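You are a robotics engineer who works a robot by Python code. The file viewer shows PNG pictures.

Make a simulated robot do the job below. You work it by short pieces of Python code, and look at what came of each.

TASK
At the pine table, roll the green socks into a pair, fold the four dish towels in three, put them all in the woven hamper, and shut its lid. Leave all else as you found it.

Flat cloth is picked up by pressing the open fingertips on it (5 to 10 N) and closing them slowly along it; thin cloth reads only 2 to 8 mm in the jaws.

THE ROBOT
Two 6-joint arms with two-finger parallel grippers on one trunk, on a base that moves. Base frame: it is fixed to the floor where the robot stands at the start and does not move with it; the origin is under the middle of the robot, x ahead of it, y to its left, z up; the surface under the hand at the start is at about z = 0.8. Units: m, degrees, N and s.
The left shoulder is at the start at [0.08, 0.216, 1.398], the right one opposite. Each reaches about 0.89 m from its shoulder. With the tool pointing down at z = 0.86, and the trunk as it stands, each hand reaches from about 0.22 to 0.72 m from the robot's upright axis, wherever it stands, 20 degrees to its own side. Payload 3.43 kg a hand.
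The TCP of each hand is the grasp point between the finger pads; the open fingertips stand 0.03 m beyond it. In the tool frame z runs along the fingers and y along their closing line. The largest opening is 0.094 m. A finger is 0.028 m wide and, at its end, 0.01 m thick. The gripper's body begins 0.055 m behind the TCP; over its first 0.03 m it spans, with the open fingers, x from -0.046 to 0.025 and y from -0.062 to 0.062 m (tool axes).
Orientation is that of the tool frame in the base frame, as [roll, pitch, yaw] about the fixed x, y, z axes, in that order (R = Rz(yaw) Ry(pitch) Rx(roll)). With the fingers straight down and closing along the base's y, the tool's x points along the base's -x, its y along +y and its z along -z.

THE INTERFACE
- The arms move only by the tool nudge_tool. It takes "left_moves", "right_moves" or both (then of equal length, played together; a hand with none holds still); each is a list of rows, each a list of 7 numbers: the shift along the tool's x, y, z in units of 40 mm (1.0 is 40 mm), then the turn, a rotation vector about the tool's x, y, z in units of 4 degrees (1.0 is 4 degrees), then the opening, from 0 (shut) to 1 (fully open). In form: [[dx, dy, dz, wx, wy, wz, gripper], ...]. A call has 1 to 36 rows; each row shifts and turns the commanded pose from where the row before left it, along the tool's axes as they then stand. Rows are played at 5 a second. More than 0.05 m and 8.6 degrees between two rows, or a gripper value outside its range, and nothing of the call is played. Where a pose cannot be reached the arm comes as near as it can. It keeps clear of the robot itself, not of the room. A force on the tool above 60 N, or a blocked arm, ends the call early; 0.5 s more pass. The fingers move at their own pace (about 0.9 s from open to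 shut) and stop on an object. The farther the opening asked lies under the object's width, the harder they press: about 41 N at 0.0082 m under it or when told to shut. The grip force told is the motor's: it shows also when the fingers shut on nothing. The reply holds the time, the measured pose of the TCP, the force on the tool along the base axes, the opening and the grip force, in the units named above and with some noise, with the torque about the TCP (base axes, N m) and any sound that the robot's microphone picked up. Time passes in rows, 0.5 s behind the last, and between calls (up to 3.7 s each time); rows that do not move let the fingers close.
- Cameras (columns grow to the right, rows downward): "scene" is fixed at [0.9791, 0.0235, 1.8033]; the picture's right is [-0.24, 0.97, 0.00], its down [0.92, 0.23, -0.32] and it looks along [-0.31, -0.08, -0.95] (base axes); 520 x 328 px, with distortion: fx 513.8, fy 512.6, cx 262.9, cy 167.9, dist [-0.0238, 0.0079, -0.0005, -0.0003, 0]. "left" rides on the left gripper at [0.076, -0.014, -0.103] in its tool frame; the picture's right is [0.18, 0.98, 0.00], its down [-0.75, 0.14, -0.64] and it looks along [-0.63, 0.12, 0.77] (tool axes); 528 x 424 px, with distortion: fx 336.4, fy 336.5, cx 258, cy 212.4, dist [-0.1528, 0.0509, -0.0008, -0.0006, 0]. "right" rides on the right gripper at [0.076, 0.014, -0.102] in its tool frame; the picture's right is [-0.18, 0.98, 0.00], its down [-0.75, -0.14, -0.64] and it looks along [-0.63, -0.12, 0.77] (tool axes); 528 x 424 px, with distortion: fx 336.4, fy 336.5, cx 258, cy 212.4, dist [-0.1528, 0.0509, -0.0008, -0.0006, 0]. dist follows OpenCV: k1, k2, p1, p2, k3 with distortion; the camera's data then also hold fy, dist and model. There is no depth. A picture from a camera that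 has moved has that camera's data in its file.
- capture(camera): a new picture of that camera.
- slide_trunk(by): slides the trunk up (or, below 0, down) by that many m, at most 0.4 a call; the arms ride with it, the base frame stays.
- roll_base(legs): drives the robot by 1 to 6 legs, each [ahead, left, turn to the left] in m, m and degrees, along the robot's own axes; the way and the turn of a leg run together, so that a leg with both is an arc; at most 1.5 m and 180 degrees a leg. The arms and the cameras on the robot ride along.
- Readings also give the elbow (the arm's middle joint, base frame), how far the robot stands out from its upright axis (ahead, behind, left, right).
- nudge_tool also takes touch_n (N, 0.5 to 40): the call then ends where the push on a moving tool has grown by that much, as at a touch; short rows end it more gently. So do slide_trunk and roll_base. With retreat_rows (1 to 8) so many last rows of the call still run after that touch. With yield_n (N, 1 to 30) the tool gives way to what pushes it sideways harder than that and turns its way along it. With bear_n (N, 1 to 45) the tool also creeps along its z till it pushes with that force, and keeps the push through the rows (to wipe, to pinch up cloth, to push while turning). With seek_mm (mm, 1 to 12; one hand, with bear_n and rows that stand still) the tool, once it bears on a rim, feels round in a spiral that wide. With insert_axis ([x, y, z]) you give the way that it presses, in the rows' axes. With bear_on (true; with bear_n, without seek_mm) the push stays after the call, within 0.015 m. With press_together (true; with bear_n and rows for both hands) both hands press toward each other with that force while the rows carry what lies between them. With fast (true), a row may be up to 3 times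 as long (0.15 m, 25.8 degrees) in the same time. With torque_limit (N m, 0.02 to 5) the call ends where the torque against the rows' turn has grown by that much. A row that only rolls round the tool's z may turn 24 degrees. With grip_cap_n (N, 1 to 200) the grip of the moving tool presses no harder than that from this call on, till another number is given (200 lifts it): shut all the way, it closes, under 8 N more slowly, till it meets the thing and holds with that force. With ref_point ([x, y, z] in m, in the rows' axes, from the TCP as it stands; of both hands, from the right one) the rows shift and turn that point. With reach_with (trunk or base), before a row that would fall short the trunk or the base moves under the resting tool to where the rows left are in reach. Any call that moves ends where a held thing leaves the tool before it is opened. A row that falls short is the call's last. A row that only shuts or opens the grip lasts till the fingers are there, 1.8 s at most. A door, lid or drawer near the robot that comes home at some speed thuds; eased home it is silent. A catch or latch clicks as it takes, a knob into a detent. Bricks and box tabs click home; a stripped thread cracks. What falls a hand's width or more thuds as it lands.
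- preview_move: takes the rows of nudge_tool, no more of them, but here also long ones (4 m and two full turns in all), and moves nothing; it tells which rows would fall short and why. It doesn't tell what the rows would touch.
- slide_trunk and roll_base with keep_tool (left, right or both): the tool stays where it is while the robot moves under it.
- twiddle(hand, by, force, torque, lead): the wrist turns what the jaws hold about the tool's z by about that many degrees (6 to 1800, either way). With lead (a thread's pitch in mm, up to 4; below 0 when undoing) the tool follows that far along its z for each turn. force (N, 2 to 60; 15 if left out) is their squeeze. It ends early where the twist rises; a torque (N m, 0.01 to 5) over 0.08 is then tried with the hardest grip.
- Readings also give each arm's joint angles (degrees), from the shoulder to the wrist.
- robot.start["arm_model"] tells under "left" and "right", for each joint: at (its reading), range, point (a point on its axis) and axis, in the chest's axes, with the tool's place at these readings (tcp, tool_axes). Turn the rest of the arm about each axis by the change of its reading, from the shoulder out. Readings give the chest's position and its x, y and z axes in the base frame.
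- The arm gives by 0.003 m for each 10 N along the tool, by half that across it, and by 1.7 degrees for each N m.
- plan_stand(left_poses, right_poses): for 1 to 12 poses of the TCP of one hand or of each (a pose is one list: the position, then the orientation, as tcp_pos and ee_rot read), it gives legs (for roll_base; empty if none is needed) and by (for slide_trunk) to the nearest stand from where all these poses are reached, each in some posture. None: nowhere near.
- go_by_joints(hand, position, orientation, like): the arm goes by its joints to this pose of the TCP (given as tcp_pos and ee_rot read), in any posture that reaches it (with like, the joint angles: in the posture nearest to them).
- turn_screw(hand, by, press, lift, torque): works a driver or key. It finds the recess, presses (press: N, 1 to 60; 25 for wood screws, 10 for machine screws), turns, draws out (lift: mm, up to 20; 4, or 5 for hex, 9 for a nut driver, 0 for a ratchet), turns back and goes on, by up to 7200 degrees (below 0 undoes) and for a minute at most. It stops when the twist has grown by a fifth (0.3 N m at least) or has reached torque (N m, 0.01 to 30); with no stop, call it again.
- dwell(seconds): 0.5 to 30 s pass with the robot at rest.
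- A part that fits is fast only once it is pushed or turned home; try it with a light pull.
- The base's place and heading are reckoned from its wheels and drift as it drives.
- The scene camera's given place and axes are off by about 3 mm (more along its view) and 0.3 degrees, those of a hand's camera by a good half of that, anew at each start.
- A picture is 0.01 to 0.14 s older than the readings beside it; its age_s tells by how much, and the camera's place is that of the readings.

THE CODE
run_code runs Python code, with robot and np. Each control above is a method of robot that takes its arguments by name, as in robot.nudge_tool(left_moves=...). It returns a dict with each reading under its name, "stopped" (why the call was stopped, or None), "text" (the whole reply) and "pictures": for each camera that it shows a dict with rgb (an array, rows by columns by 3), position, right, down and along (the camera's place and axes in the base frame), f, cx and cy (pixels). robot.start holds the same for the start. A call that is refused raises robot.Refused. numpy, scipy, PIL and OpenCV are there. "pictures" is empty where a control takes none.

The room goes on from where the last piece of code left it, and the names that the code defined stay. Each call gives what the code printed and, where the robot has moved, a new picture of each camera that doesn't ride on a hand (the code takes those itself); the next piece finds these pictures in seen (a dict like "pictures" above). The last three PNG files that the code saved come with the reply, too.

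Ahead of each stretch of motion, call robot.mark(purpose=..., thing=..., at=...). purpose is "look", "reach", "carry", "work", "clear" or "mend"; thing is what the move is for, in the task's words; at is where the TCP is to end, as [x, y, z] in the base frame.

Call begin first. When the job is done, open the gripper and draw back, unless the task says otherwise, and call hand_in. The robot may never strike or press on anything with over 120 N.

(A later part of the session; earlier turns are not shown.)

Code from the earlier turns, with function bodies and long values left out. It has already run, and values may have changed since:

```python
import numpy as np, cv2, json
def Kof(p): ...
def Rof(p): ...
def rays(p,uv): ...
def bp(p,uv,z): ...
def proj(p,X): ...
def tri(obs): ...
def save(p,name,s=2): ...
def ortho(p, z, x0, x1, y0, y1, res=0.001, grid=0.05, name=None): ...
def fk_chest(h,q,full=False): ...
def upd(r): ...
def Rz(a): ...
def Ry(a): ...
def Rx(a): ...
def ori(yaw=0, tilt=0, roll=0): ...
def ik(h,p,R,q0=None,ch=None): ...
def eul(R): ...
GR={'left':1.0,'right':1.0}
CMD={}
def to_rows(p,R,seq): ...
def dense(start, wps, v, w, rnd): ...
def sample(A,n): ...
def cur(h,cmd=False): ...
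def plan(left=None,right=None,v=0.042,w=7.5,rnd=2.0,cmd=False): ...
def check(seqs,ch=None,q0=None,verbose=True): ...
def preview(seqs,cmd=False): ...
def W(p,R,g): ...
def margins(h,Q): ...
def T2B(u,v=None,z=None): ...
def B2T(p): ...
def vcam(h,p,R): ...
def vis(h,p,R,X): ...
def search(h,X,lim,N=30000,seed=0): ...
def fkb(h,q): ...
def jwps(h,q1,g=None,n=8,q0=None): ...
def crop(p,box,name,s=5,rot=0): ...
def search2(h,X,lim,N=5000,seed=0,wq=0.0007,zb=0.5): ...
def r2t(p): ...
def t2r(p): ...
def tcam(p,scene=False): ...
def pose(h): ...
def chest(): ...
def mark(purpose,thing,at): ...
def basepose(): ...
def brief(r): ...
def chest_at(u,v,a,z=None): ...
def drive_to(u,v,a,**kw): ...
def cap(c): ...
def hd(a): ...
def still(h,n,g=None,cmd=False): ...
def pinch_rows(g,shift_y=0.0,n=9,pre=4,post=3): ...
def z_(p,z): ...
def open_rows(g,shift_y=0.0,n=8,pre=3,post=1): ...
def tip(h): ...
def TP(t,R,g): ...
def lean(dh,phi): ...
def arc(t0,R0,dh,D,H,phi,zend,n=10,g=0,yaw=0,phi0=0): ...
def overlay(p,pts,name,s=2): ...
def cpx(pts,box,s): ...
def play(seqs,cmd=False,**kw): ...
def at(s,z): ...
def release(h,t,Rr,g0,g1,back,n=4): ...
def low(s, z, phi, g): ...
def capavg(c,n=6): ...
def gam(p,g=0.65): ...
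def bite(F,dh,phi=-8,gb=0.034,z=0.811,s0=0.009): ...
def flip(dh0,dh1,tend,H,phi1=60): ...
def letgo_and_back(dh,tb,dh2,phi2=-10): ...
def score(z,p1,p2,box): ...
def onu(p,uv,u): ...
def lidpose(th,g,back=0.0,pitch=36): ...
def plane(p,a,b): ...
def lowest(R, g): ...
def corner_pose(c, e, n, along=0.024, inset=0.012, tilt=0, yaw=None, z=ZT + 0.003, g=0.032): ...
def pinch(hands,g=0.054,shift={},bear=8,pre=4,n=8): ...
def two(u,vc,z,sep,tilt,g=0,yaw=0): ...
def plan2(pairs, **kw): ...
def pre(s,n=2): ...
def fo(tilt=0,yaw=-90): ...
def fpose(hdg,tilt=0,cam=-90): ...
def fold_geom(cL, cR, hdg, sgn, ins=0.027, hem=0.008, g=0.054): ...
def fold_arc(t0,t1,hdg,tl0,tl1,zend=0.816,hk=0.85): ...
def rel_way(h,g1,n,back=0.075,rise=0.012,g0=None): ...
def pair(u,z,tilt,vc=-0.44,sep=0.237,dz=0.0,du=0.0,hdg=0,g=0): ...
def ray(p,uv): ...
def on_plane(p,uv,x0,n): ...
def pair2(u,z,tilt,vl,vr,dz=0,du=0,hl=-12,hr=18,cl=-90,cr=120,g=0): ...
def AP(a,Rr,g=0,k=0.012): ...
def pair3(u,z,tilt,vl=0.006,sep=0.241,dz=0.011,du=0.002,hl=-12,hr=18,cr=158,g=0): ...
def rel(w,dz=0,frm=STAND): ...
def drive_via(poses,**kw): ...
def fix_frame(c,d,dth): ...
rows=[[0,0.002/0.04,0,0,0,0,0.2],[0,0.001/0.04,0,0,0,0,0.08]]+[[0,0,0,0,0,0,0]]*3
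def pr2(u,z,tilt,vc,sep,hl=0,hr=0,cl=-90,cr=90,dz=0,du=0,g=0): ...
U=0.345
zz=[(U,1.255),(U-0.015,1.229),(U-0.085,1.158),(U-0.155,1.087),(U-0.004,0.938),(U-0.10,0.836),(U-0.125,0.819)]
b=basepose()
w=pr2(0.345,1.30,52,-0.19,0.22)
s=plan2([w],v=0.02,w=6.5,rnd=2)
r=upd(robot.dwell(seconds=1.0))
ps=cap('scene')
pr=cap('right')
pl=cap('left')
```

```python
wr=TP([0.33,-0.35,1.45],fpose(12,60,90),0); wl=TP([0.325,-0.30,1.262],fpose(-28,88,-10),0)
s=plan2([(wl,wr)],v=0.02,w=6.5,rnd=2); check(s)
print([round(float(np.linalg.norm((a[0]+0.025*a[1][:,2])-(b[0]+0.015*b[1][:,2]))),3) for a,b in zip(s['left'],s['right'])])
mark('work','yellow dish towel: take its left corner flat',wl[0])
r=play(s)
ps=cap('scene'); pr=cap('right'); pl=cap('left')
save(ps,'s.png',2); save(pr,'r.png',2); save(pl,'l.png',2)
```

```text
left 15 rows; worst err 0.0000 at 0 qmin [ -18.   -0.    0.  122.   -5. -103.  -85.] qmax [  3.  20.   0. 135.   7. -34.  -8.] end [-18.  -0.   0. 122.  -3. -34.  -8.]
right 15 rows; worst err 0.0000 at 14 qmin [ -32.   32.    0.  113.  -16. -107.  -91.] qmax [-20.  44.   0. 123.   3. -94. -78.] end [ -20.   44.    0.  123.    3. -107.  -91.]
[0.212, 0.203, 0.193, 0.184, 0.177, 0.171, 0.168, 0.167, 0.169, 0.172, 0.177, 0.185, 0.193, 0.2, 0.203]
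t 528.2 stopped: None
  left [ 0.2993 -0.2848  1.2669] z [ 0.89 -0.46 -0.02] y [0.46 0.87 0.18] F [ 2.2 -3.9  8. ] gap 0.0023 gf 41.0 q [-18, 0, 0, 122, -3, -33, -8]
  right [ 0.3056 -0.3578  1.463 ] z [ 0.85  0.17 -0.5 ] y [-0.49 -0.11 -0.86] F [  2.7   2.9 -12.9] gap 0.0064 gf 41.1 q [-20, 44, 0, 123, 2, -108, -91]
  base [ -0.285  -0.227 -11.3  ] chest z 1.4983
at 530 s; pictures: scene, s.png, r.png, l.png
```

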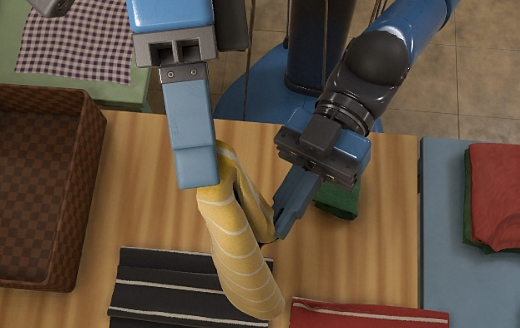

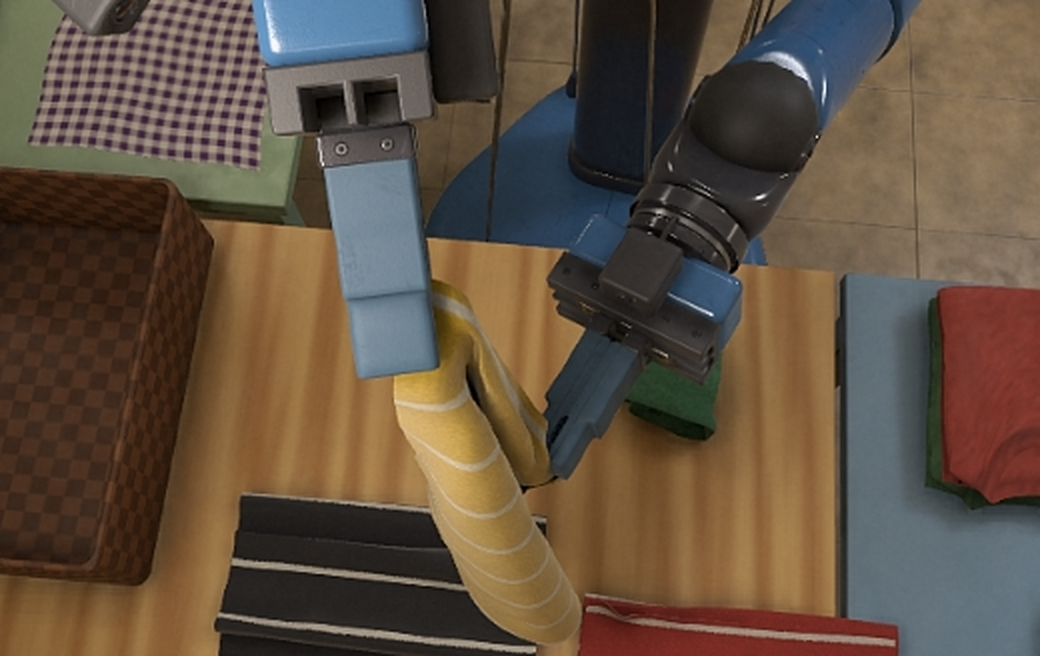

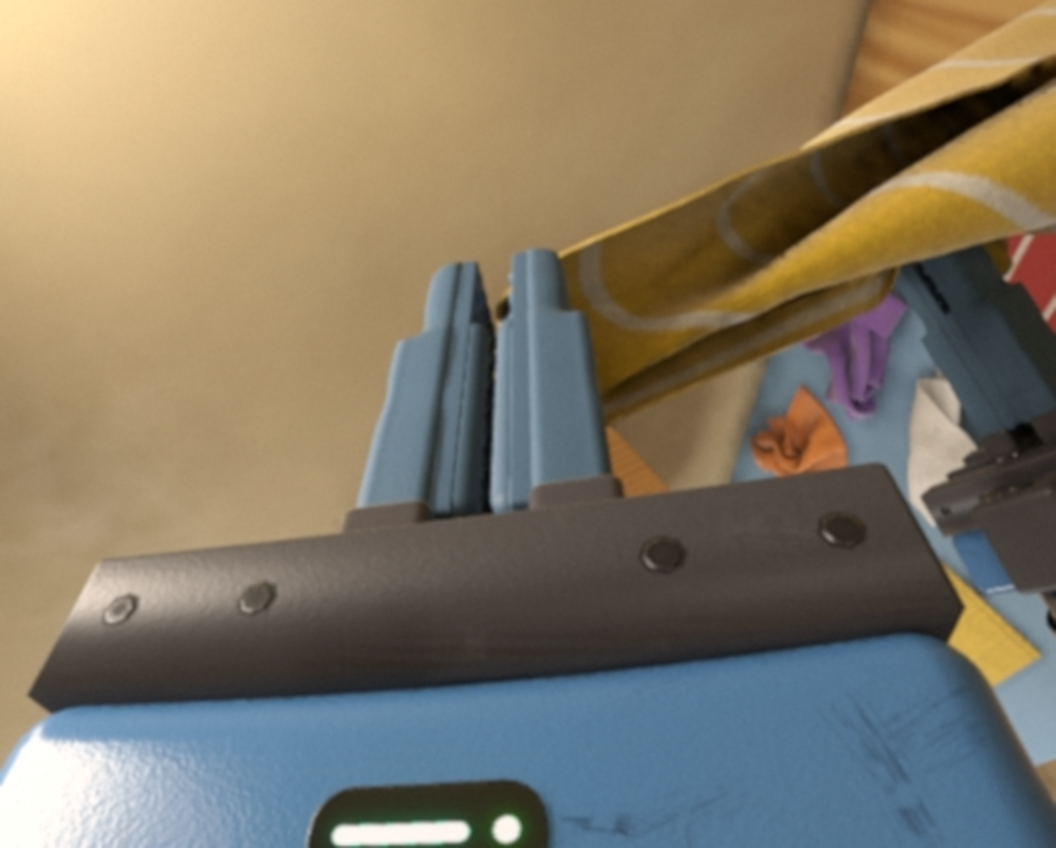

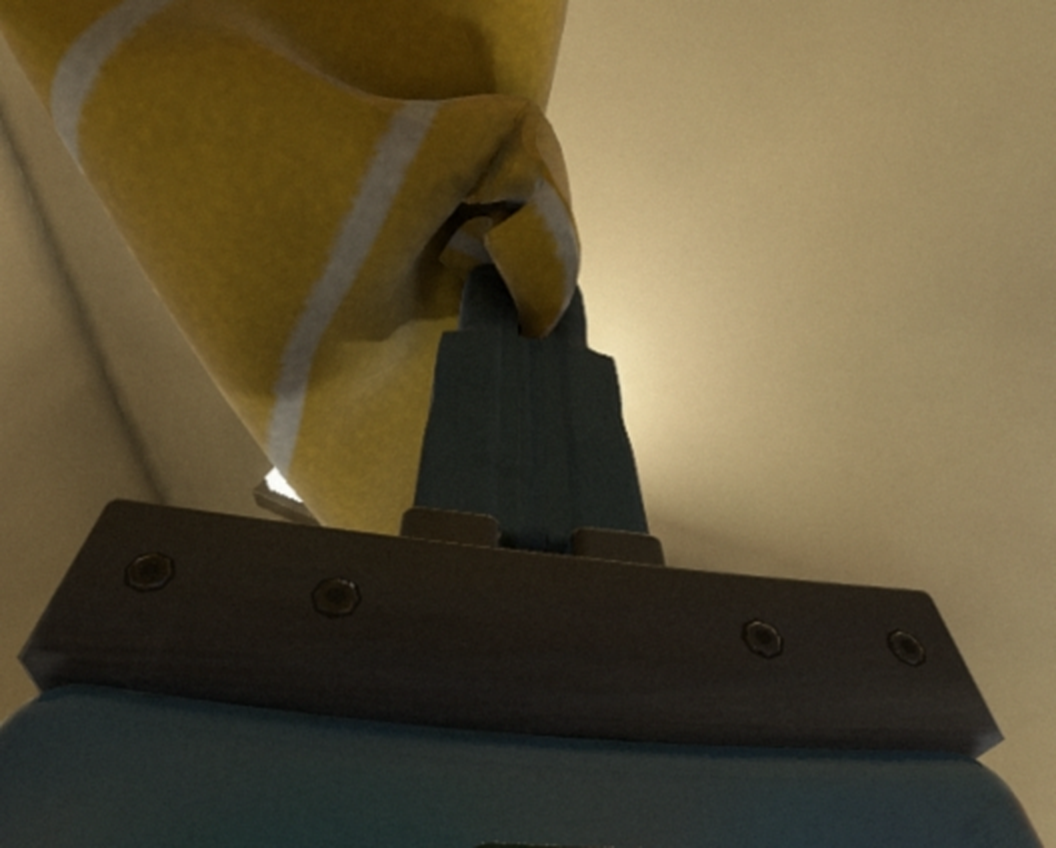

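```python
t=tip('left'); R0=pose('left')[1]
w1=TP(t+[0,0,0.012],R0,0.0); w2=TP(t+[0,0,0.012]-0.002*hd(-28),R0,0.4); w3=TP(t-0.085*hd(-28)+[0,0,-0.035],fpose(-28,90,0),0.5)
s={'left':[w1,TP(t+[0,0,0.012],R0,0.2),w2,w2]}
s2=sample(dense(w2,[w3],0.018,6,1.5),7)
s['left']=s['left']+list(s2); check(s)
mark('clear','yellow dish towel: left corner',w3[0])
r=play(s)
r=upd(robot.dwell(seconds=2.0))
ps=cap('scene'); pr=cap('right'); pl=cap('left')
save(ps,'s.png',2); save(pr,'r.png',2); save(pl,'l.png',2)
```

```text
left 11 rows; worst err 0.0000 at 8 qmin [-18. -16.   0. 123.  -4. -35.  -8.] qmax [-18.   1.   0. 130.  -3. -23.   4.] end [-18. -16.   0. 130.  -4. -23.   4.]
t 533.6 stopped: None
  left [ 0.2244 -0.2437  1.2279] z [ 0.88 -0.47 -0.02] y [0.47 0.88 0.  ] F [ 2.6 -4.9 -0.7] gap 0.0467 gf 0.1 q [-18, -16, 0, 130, -4, -25, 4]
  right [ 0.3047 -0.3581  1.4647] z [ 0.85  0.17 -0.5 ] y [-0.49 -0.1  -0.87] F [ 2.  -0.4 -1.2] gap 0.0058 gf 41.0 q [-20, 44, 0, 123, 2, -108, -91]
  base [ -0.285  -0.227 -11.3  ] chest z 1.4983
at 537 s; pictures: scene, s.png, r.png, l.png
```

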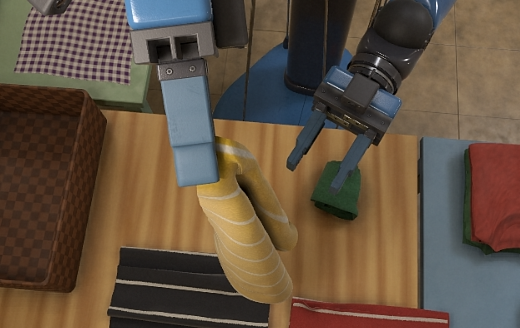

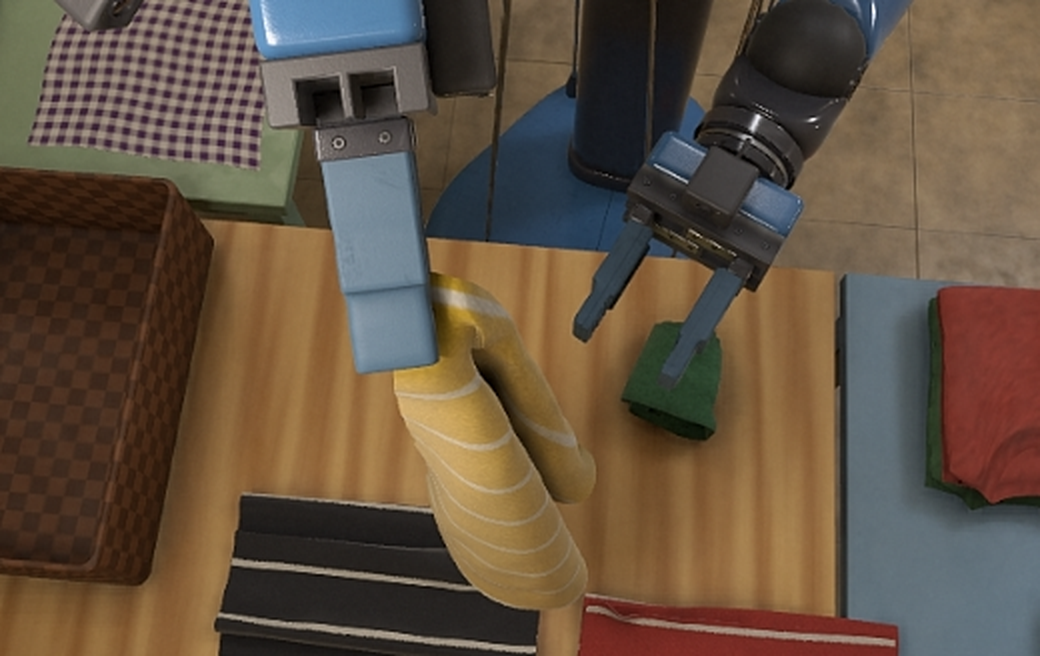

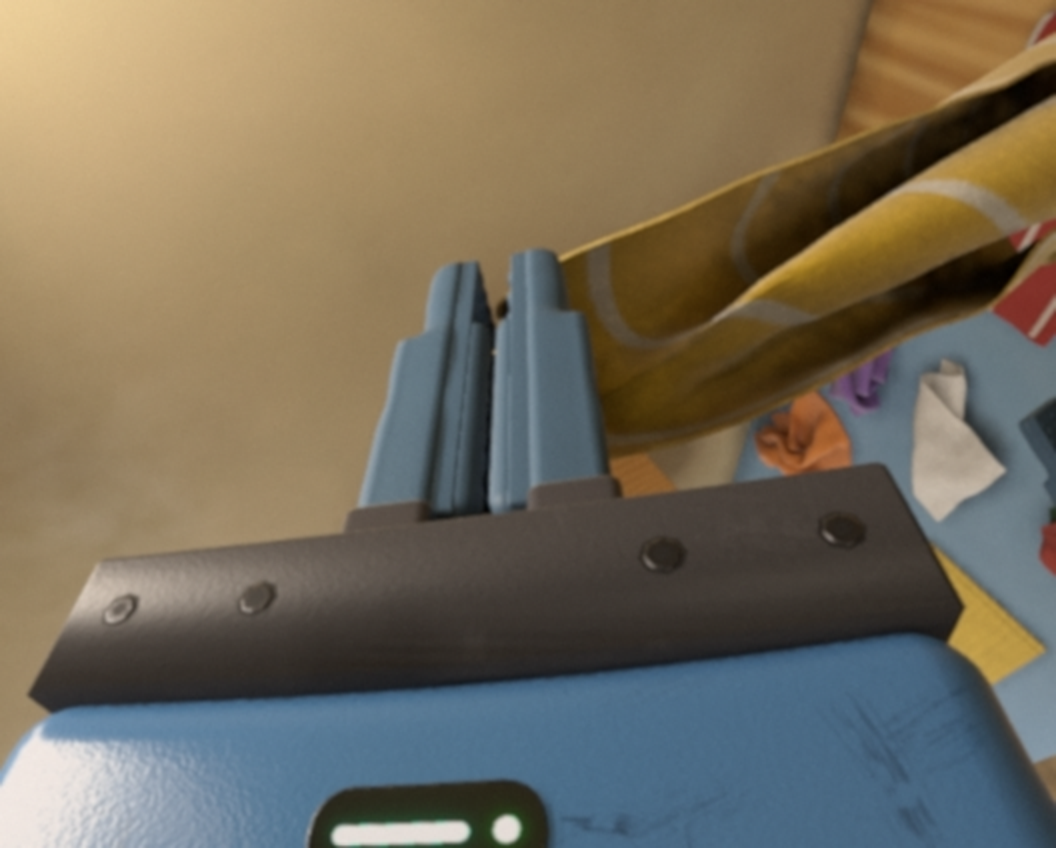

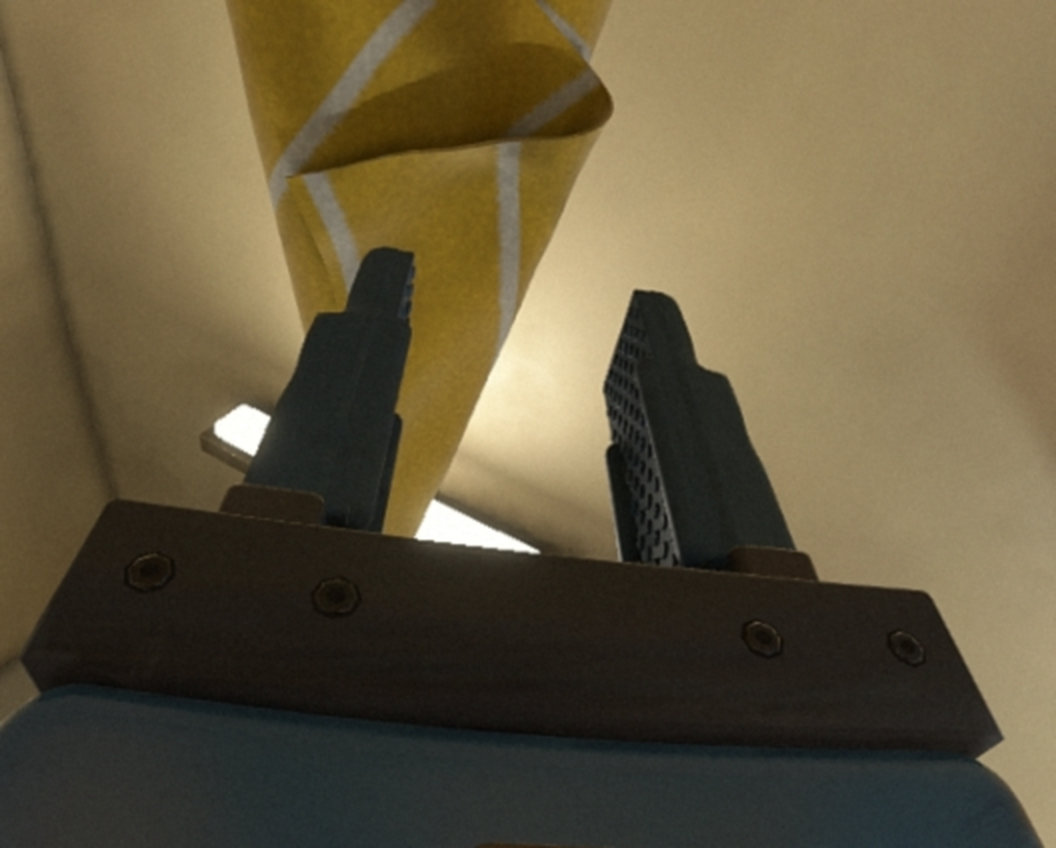

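```python
ps=cap('scene'); pr=cap('right'); pl=cap('left')
crop(pr,(400,60,528,220),'r.png',7); crop(pl,(100,0,330,190),'l.png',5); crop(ps,(170,110,330,320),'s.png',5)
print(tri([(pl,(143,88)),(pr,(498,149))]))
print(tri([(pl,(254,72)),(ps,(290,222))]))
```

```text
(array([ 0.2831, -0.3178,  1.2463]), [0.03535697330029455, 0.03535697330029444])
(array([ 0.2966, -0.2807,  1.2044]), [0.006364351621872803, 0.006364351621872856])
at 537 s; pictures: r.png, l.png, s.png
```

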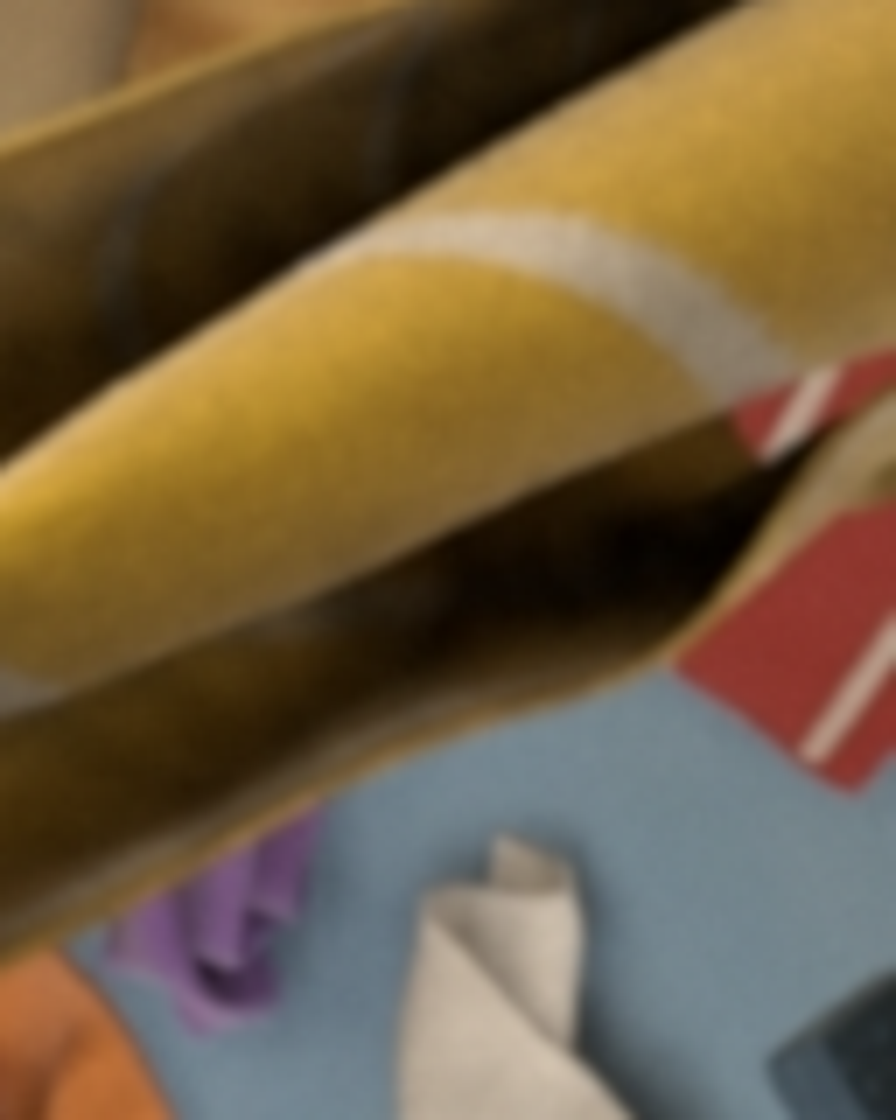

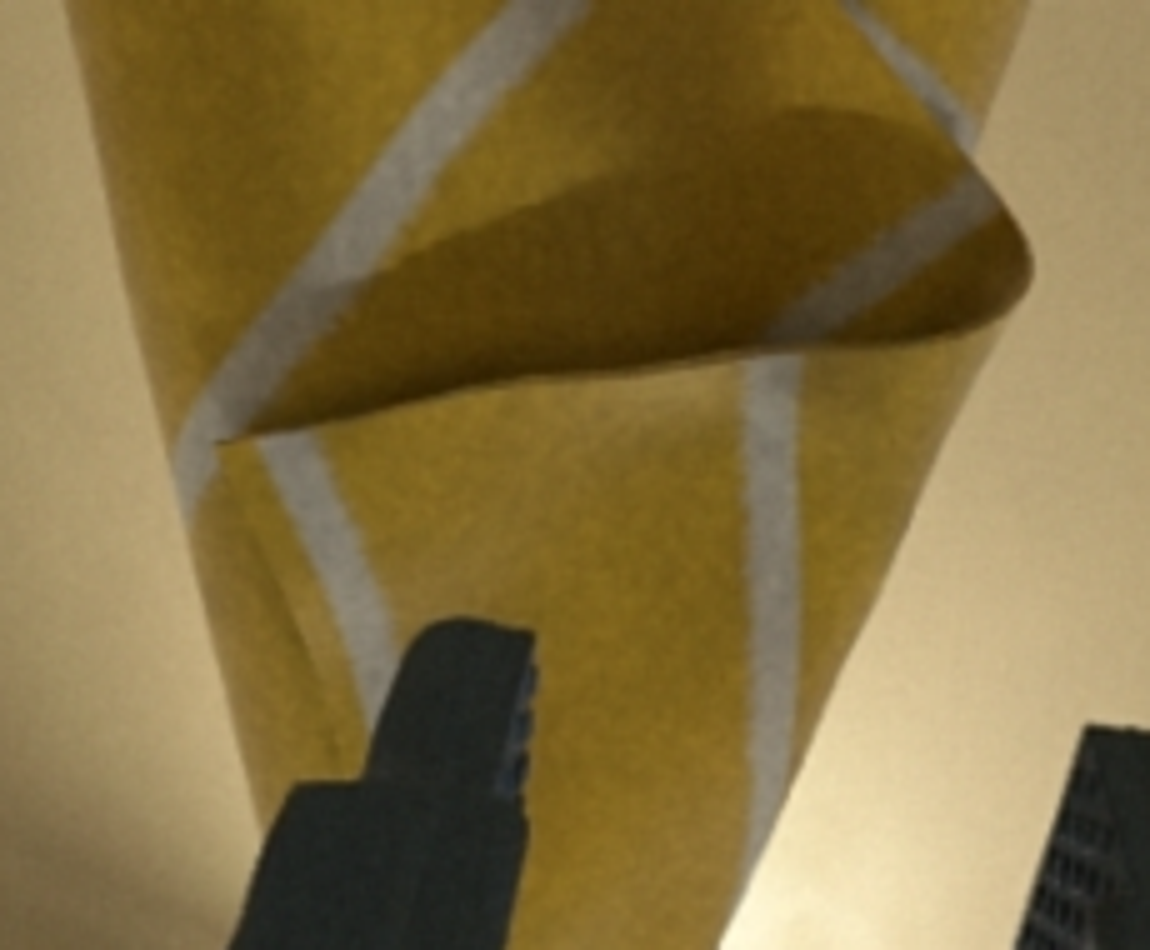

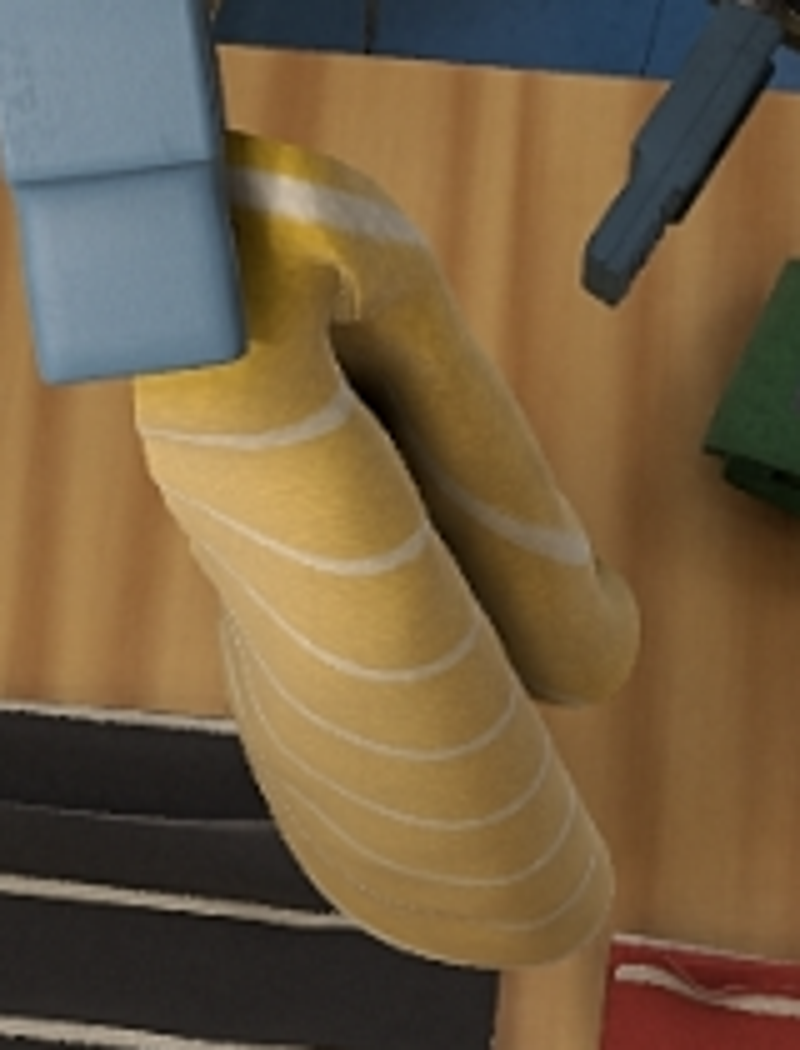

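```python
print(tri([(pl,(297,38)),(ps,(282,250))]))
for z in np.arange(1.17,1.25,0.01):
    X=np.ravel(bp(pl,(143,88),z)); Y=np.ravel(bp(pl,(254,72),z)); Z=np.ravel(bp(pl,(306,54),z))
    print(round(z,2),np.round(X,3),np.round(proj(pr,[X]),0),np.round(proj(ps,[X]),0),'|',np.round(Y,3),np.round(proj(ps,[Y]),0),np.round(np.linalg.norm(X-Y),3),'|',np.round(Z,3),np.round(proj(ps,[Z]),0))
```

```text
(array([ 0.3312, -0.2809,  1.1882]), [0.0007686245779106957, 0.0007686245779106335])
1.17 [ 0.158 -0.237  1.17 ] [[738. 258.]] [[324. 127.]] | [ 0.178 -0.232  1.17 ] [[328. 141.]] 0.021 | [ 0.204 -0.232  1.17 ] [[327. 160.]]
1.18 [ 0.178 -0.256  1.18 ] [[713. 229.]] [[310. 137.]] | [ 0.211 -0.247  1.18 ] [[315. 161.]] 0.035 | [ 0.254 -0.248  1.18 ] [[313. 193.]]
1.19 [ 0.198 -0.275  1.19 ] [[690. 199.]] [[295. 147.]] | [ 0.245 -0.263  1.19 ] [[302. 182.]] 0.048 | [ 0.304 -0.263  1.19 ] [[299. 229.]]
1.2 [ 0.218 -0.295  1.2  ] [[667. 169.]] [[279. 158.]] | [ 0.278 -0.279  1.2  ] [[288. 205.]] 0.061 | [ 0.354 -0.279  1.2  ] [[283. 268.]]
1.21 [ 0.239 -0.314  1.21 ] [[646. 137.]] [[262. 170.]] | [ 0.311 -0.294  1.21 ] [[273. 229.]] 0.075 | [ 0.403 -0.295  1.21 ] [[266. 310.]]
1.22 [ 0.259 -0.333  1.22 ] [[624. 102.]] [[245. 182.]] | [ 0.344 -0.31   1.22 ] [[257. 255.]] 0.088 | [ 0.453 -0.311  1.22 ] [[247. 356.]]
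1.23 [ 0.279 -0.352  1.23 ] [[602.  66.]] [[226. 194.]] | [ 0.377 -0.326  1.23 ] [[240. 282.]] 0.102 | [ 0.503 -0.326  1.23 ] [[227. 406.]]
1.24 [ 0.299 -0.371  1.24 ] [[578.  28.]] [[207. 208.]] | [ 0.41  -0.341  1.24 ] [[222. 311.]] 0.115 | [ 0.553 -0.342  1.24 ] [[204. 460.]]
1.25 [ 0.32 -0.39  1.25] [[553. -14.]] [[186. 222.]] | [ 0.444 -0.357  1.25 ] [[202. 343.]] 0.128 | [ 0.602 -0.358  1.25 ] [[180. 520.]]
at 537 s; pictures: none, as the robot has not moved
```

```python
C0=np.array([0.269,-0.343,1.225]); tR=tip('right')
for H,tl,T in [(-36,60,[0.368,-0.327,1.45]),(-36,80,[0.368,-0.34,1.45]),(-45,80,[0.368,-0.35,1.45]),(-45,80,[0.38,-0.37,1.42]),(-55,80,[0.38,-0.38,1.42])]:
    turn=H-12; c=np.array(T)+Rz(turn)@(C0-tR); h=66+turn
    wr=TP(T,fpose(H,tl,90),0); wl=TP(c-0.08*hd(h)+[0,0,0.009],ori(h,90),0.5); w2=TP(c+0.025*hd(h)+[0,0,0.009],ori(h,90),0.5)
    s=plan(left=[wl],right=[wr],v=0.02,w=5); print(H,tl,T,np.round(c,3),h); check(s)
    rows={k:to_rows(*cur(k)[:2],v) for k,v in s.items()}
    print(robot.preview_move(**{k+'_moves':v for k,v in rows.items()})['text'][:300])
```

```text
-36 60 [0.368, -0.327, 1.45] [ 0.335 -0.275  1.225] 18
left 12 rows; worst err 0.0000 at 5 qmin [-48. -16.   0. 104. -85. -79.   8.] qmax [-19.   8.   0. 130. -10. -25.  67.] end [-48.   8.   0. 104. -85. -79.  67.]
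right 12 rows; worst err 0.0000 at 9 qmin [ -40.   44.    0.   94.  -53. -107.  -90.] qmax [ -21.   54.    0.  123.    1. -103.  -61.] end [ -40.   54.    0.   94.  -53. -103.  -61.]
left hand would fall short: row 7 (row 7: the arm would meet the other arm; short by 0.004 m and 3.0 degrees; the last pose is in reach with the trunk moved by -0.5 m; with reach_with the robot looks for a place from which the rows are in reach)
right hand would fall short: row 7 (row 7: the arm wou
-36 80 [0.368, -0.34, 1.45] [ 0.335 -0.288  1.225] 18
left 13 rows; worst err 0.0000 at 1 qmin [-49. -16.   0. 102. -86. -79.   8.] qmax [-19.  10.   0. 130.  -9. -25.  67.] end [-49.  10.   0. 102. -86. -79.  67.]
right 13 rows; worst err 0.0000 at 10 qmin [ -41.   41.    0.   99.  -65. -107.  -90.] qmax [-21.  44.   0. 123.   1. -84. -56.] end [-41.  43.   0.  99. -65. -84. -56.]
left hand would fall short: row 7 (row 7: the arm would meet the other arm; short by 0.004 m and 2.0 degrees; the last pose is in reach with the trunk moved by -0.5 m; with reach_with the robot looks for a place from which the rows are in reach)
-45 80 [0.368, -0.35, 1.45] [ 0.343 -0.293  1.225] 9
left 14 rows; worst err 0.0000 at 4 qmin [-46. -16.   0. 109. -80. -69.   6.] qmax [-19.   4.   0. 130.  -7. -25.  64.] end [-46.   4.   0. 109. -80. -69.  64.]
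right 14 rows; worst err 0.0000 at 11 qmin [ -42.   42.    0.   92.  -72. -107.  -90.] qmax [-21.  47.   0. 123.   0. -87. -50.] end [-42.  47.   0.  92. -72. -88. -50.]
left hand would fall short: row 8 (row 8: the arm would meet the other arm; short by 0.006 m and 3.0 degrees; the last pose is in reach with the trunk moved by -0.5 m; with reach_with the robot looks for a place from which the rows are in reach)
right hand would fall short: row 8 (row 8: the arm wou
-45 80 [0.38, -0.37, 1.42] [ 0.355 -0.313  1.195] 9
left 14 rows; worst err 0.0000 at 13 qmin [-47. -16.   0. 101. -83. -68.   6.] qmax [-19.   7.   0. 130.  -7. -25.  71.] end [-47.   7.   0. 101. -83. -68.  71.]
right 14 rows; worst err 0.0000 at 11 qmin [ -39.   40.    0.   91.  -71. -107.  -90.] qmax [-21.  44.   0. 123.   0. -85. -47.] end [-39.  44.   0.  91. -71. -85. -47.]
every row is in reach
-55 80 [0.38, -0.38, 1.42] [ 0.365 -0.32   1.195] -1
left 16 rows; worst err 0.0000 at 4 qmin [-42. -16.   0. 108. -76. -54.   5.] qmax [-19.   1.   0. 130.  -6. -25.  67.] end [-42.   1.   0. 108. -76. -54.  67.]
right 16 rows; worst err 0.0000 at 13 qmin [ -39.   41.    0.   82.  -78. -107.  -90.] qmax [-21.  48.   0. 123.   0. -88. -41.] end [-39.  48.   0.  82. -78. -91. -41.]
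left hand would fall short: row 10, 11 (row 10: the arm would meet the other arm; short by 0.004 m and 1.0 degrees; another posture of the arm reaches the last pose; with reach_with the robot looks for a place from which the rows are in reach)
right hand would fall short: row 11 (row 11: the arm wou
at 537 s; pictures: scene
```

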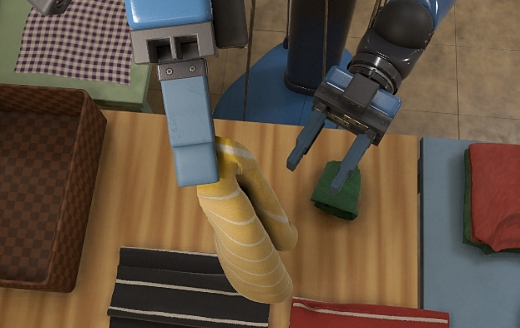

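```python
wr=TP([0.39,-0.31,1.44],fpose(-20,62,48),0); wl=TP([0.255,-0.255,1.228],ori(-5,90),0.5)
s=plan(left=[wl],right=[wr],v=0.02,w=5); check(s)
mark('reach','yellow dish towel: left corner',wl[0])
r=play(s)
r=upd(robot.dwell(seconds=2.0))
ps=cap('scene'); pr=cap('right'); pl=cap('left')
save(ps,'s.png',2); save(pr,'r.png',2); save(pl,'l.png',2)
```

```text
left 15 rows; worst err 0.0000 at 4 qmin [-36. -16.   0. 124. -67. -48.   4.] qmax [-18. -10.   0. 130.  -5. -25.  57.] end [-36. -10.   0. 124. -67. -48.  57.]
right 15 rows; worst err 0.0000 at 14 qmin [ -37.   44.    0.  100.  -39. -107.  -90.] qmax [-21.  50.   0. 123.   1. -95. -27.] end [-37.  50.   0. 100. -39. -96. -27.]
t 540.2 stopped: None
  left [ 0.2252 -0.2517  1.2283] z [ 1.   -0.09  0.  ] y [0.09 1.   0.  ] F [ 1.4 -2.9 -2.1] gap 0.0467 gf 0.1 q [-36, -11, 0, 124, -66, -47, 57]
  right [ 0.3648 -0.3006  1.4545] z [ 0.83 -0.3  -0.47] y [-0.1   0.75 -0.66] F [ 0.3  0.4 -1.5] gap 0.0058 gf 40.8 q [-37, 50, 0, 100, -39, -96, -27]
  base [ -0.285  -0.227 -11.3  ] chest z 1.4983
at 543 s; pictures: scene, s.png, r.png, l.png
```

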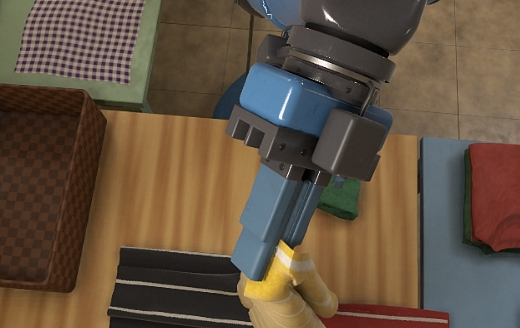

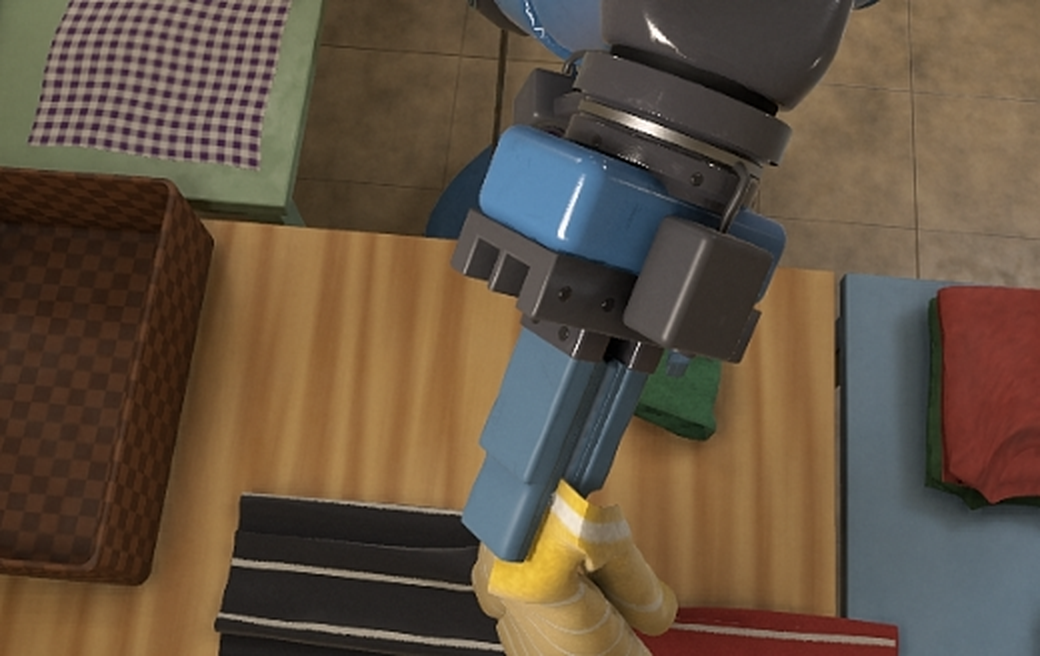

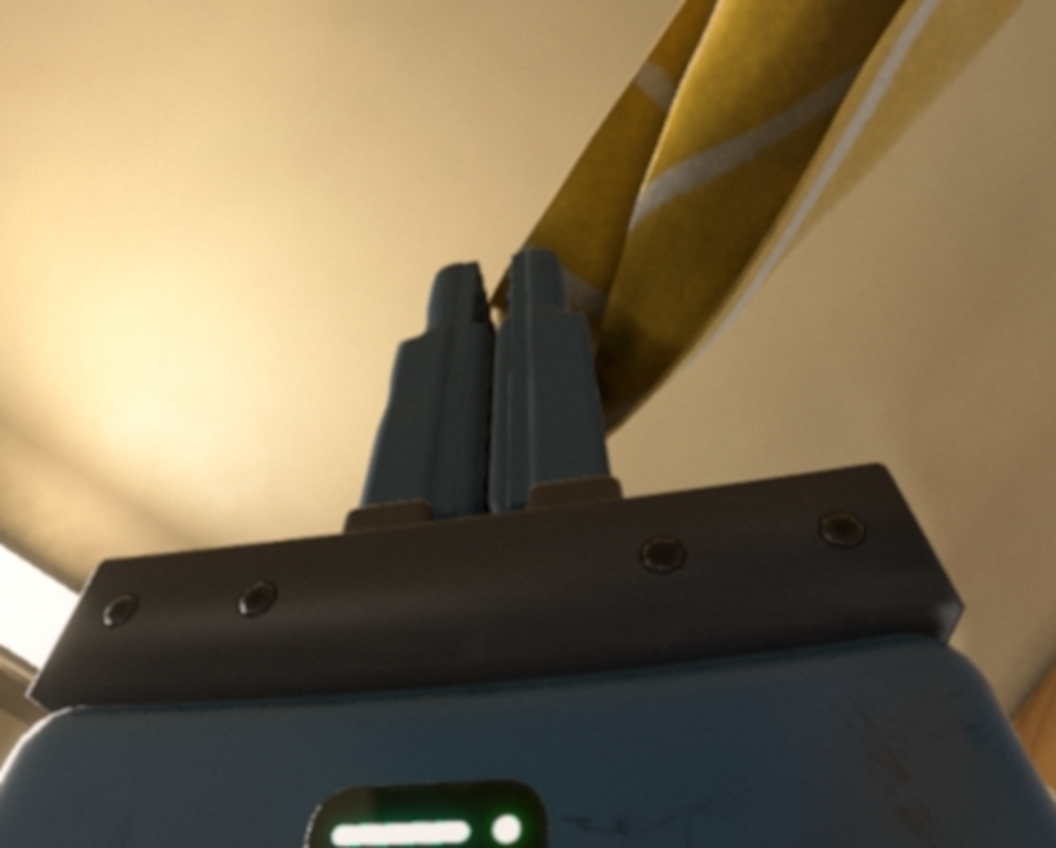

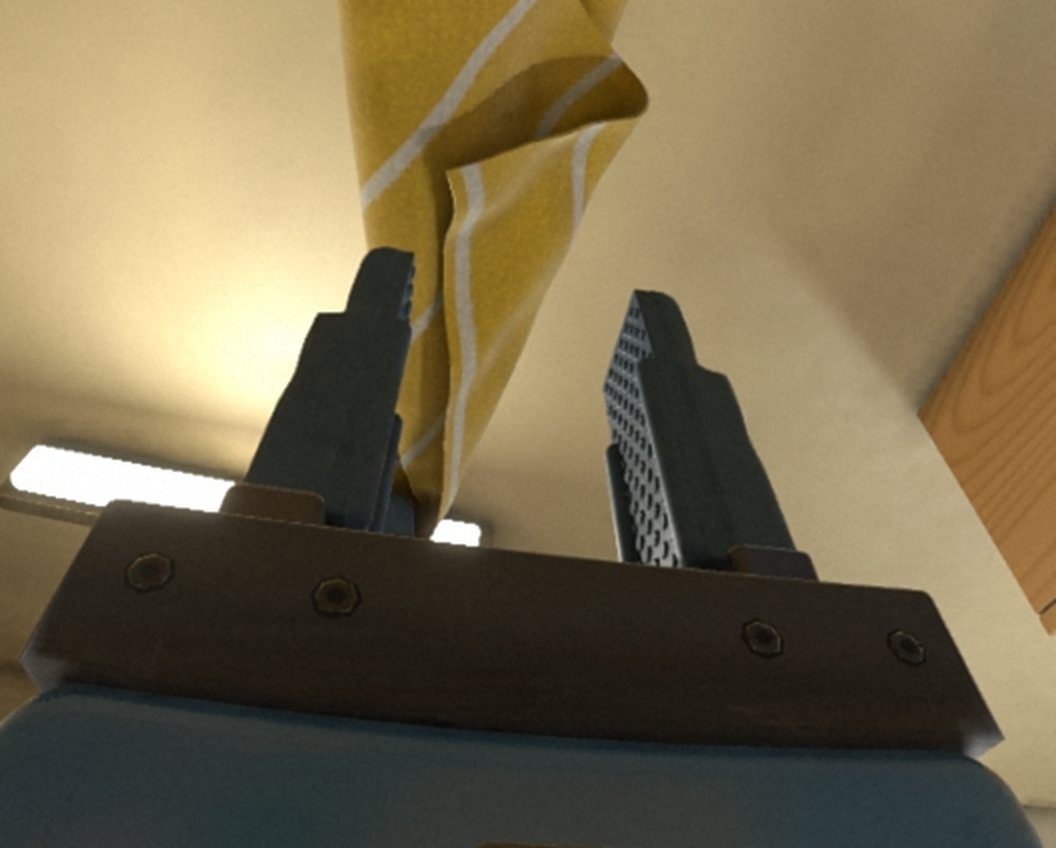

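```python
ps=cap('scene'); pr=cap('right'); pl=cap('left')
crop(pl,(160,0,340,280),'l.png',4); crop(ps,(220,220,360,328),'s.png',7)
for z in np.arange(1.18,1.27,0.01):
    X=np.ravel(bp(pl,(223,85),z)); Y=np.ravel(bp(pl,(297,62),z)); Z=np.ravel(bp(pl,(324,52),z))
    print(round(z,2),np.round(X,3),np.round(proj(pr,[X]),0),np.round(proj(ps,[X]),0),round(np.linalg.norm(X-tip('right')),3),'|',np.round(Y,3),np.round(proj(ps,[Y]),0),'|',np.round(Z,3),np.round(proj(ps,[Z]),0))
```

```text
1.18 [ 0.199 -0.267  1.18 ] [[-10000. -10000.]] [[301. 151.]] 0.326 | [ 0.235 -0.248  1.18 ] [[314. 178.]] | [ 0.26  -0.237  1.18 ] [[321. 198.]]
1.19 [ 0.227 -0.27   1.19 ] [[-10000. -10000.]] [[297. 169.]] 0.301 | [ 0.276 -0.246  1.19 ] [[315. 208.]] | [ 0.31 -0.23  1.19] [[326. 236.]]
1.2 [ 0.255 -0.274  1.2  ] [[-10000. -10000.]] [[293. 188.]] 0.278 | [ 0.317 -0.243  1.2  ] [[316. 239.]] | [ 0.36  -0.224  1.2  ] [[330. 277.]]
1.21 [ 0.283 -0.277  1.21 ] [[-10000. -10000.]] [[289. 208.]] 0.256 | [ 0.358 -0.24   1.21 ] [[317. 273.]] | [ 0.41  -0.217  1.21 ] [[336. 322.]]
1.22 [ 0.312 -0.281  1.22 ] [[-10000. -10000.]] [[285. 229.]] 0.236 | [ 0.399 -0.237  1.22 ] [[319. 310.]] | [ 0.46 -0.21  1.22] [[341. 371.]]
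1.23 [ 0.34  -0.285  1.23 ] [[-10000. -10000.]] [[280. 251.]] 0.218 | [ 0.44  -0.234  1.23 ] [[321. 350.]] | [ 0.51  -0.203  1.23 ] [[347. 425.]]
1.24 [ 0.368 -0.288  1.24 ] [[-10000. -10000.]] [[275. 275.]] 0.203 | [ 0.481 -0.231  1.24 ] [[322. 392.]] | [ 0.56  -0.196  1.24 ] [[354. 483.]]
1.25 [ 0.396 -0.292  1.25 ] [[ 512. -171.]] [[269. 301.]] 0.191 | [ 0.522 -0.228  1.25 ] [[324. 439.]] | [ 0.61  -0.189  1.25 ] [[361. 548.]]
1.26 [ 0.424 -0.296  1.26 ] [[448. -91.]] [[264. 328.]] 0.184 | [ 0.563 -0.225  1.26 ] [[326. 490.]] | [ 0.66  -0.182  1.26 ] [[370. 620.]]
1.27 [ 0.452 -0.299  1.27 ] [[410. -46.]] [[257. 357.]] 0.182 | [ 0.604 -0.222  1.27 ] [[328. 545.]] | [ 0.71  -0.175  1.27 ] [[379. 700.]]
at 543 s; pictures: l.png, s.png
```

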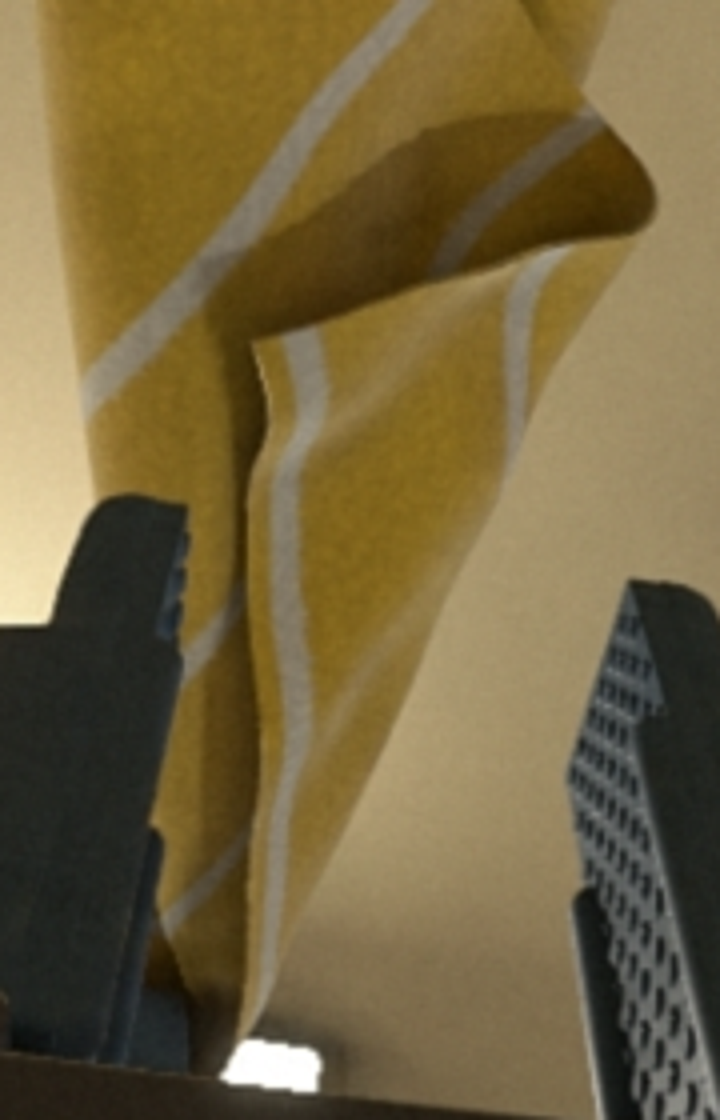

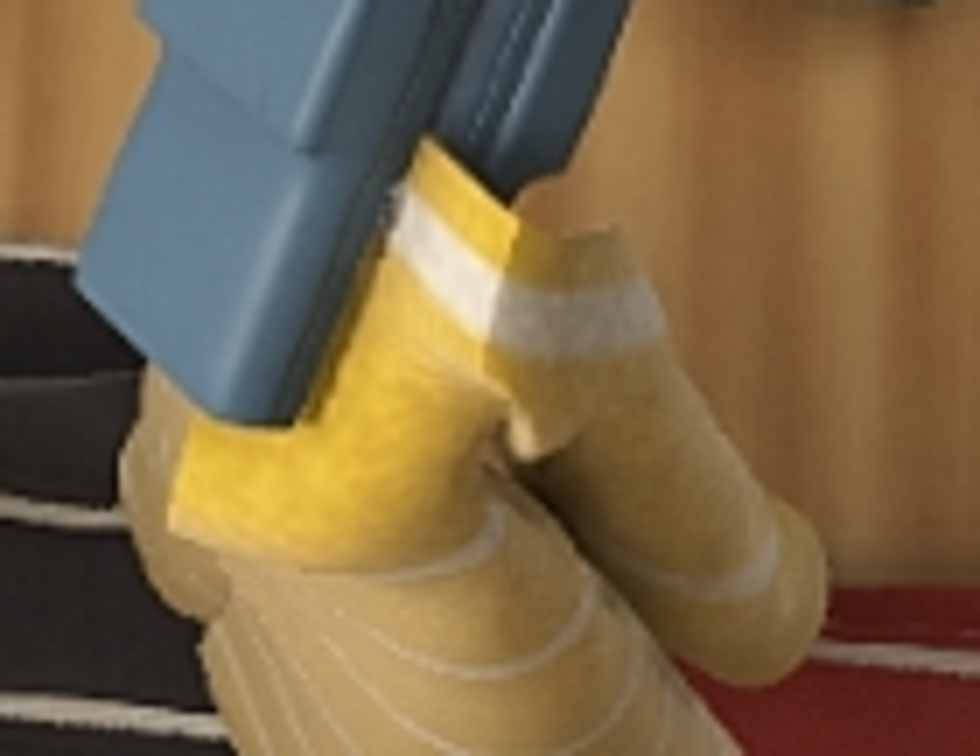

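```python
c=np.array([0.326,-0.283,1.225])
def pv(s):
    rows={k:to_rows(*cur(k)[:2],v) for k,v in s.items()}
    return robot.preview_move(**{k+'_moves':v[:36] for k,v in rows.items()})['text'][:260]
for h,tl in [(12,90),(18,90),(24,90),(30,90),(24,100),(30,105)]:
    c2=c+0.005*hd(h+90)+[0,0,0.010]; R=ori(h,tl)
    w1=TP(c2-0.03*R[:,2],R,0.42); w2=TP(c2+0.025*R[:,2],R,0.42)
    s=plan(left=[w1,w2],v=0.02,w=5); print(h,tl); check(s); print(pv(s))
```

```text
12 90
left 9 rows; worst err 0.0000 at 2 qmin [-41. -10.   0. 102. -78. -65.  58.] qmax [-34.  10.   0. 123. -67. -49.  64.] end [-34.  10.   0. 102. -76. -60.  64.]
left hand would fall short: row 1, 2, 3, 4, 5, 6 (row 1: the arm would meet the other arm; short by 0.004 m and 1.0 degrees; another posture of the arm reaches the last pose; with reach_with the robot looks for a place from which the rows are in reach)
18 90
left 10 rows; worst err 0.0000 at 2 qmin [-42. -10.   0.  98. -82. -72.  58.] qmax [-36.  13.   0. 123. -68. -49.  67.] end [-36.  13.   0.  98. -80. -67.  67.]
left hand would fall short: row 2, 3, 4, 5, 6, 7 (row 2: the arm would meet the other arm; short by 0.009 m and 3.0 degrees; another posture of the arm reaches the last pose; with reach_with the robot looks for a place from which the rows are in reach)
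24 90
left 11 rows; worst err 0.0000 at 2 qmin [-44. -10.   0.  94. -85. -78.  58.] qmax [-37.  16.   0. 123. -68. -49.  69.] end [-37.  16.   0.  94. -84. -73.  69.]
left hand would fall short: row 2, 3, 4, 5, 6, 7, 8 (row 2: the arm would meet the other arm; short by 0.008 m and 3.0 degrees; another posture of the arm reaches the last pose; with reach_with the robot looks for a place from which the rows are in reach)
30 90
left 12 rows; worst err 0.0000 at 6 qmin [-44. -10.   0.  89. -88. -84.  58.] qmax [-37.  19.   0. 123. -68. -49.  71.] end [-38.  19.   0.  89. -86. -80.  71.]
left hand would fall short: row 2, 3, 4, 5, 6, 7, 8, 9 (row 2: the arm would meet the other arm; short by 0.008 m and 4.0 degrees; another posture of the arm reaches the last pose; with reach_with the robot looks for a place from which the rows are in reach)
24 100
left 11 rows; worst err 0.0000 at 4 qmin [-43. -10.   0.  89. -97. -75.  58.] qmax [-37.  15.   0. 123. -68. -49.  79.] end [-37.  15.   0.  89. -96. -70.  79.]
left hand would fall short: row 2, 3, 4, 5, 6, 7, 8 (row 2: the arm would meet the other arm; short by 0.008 m and 4.0 degrees; another posture of the arm reaches the last pose; with reach_with the robot looks for a place from which the rows are in reach)
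30 105
left 13 rows; worst err 0.0000 at 5 qmin [ -43.  -10.    0.   80. -104.  -81.   58.] qmax [-37.  19.   0. 123. -68. -48.  84.] end [ -37.   19.    0.   81. -103.  -76.   84.]
left hand would fall short: row 2, 3, 4, 5, 6, 7, 8, 9, 10 (row 2: the arm would meet the other arm; short by 0.007 m and 3.0 degrees; another posture of the arm reaches the last pose; with reach_with the robot looks for a place from which the rows are in reac
at 543 s; pictures: scene
```

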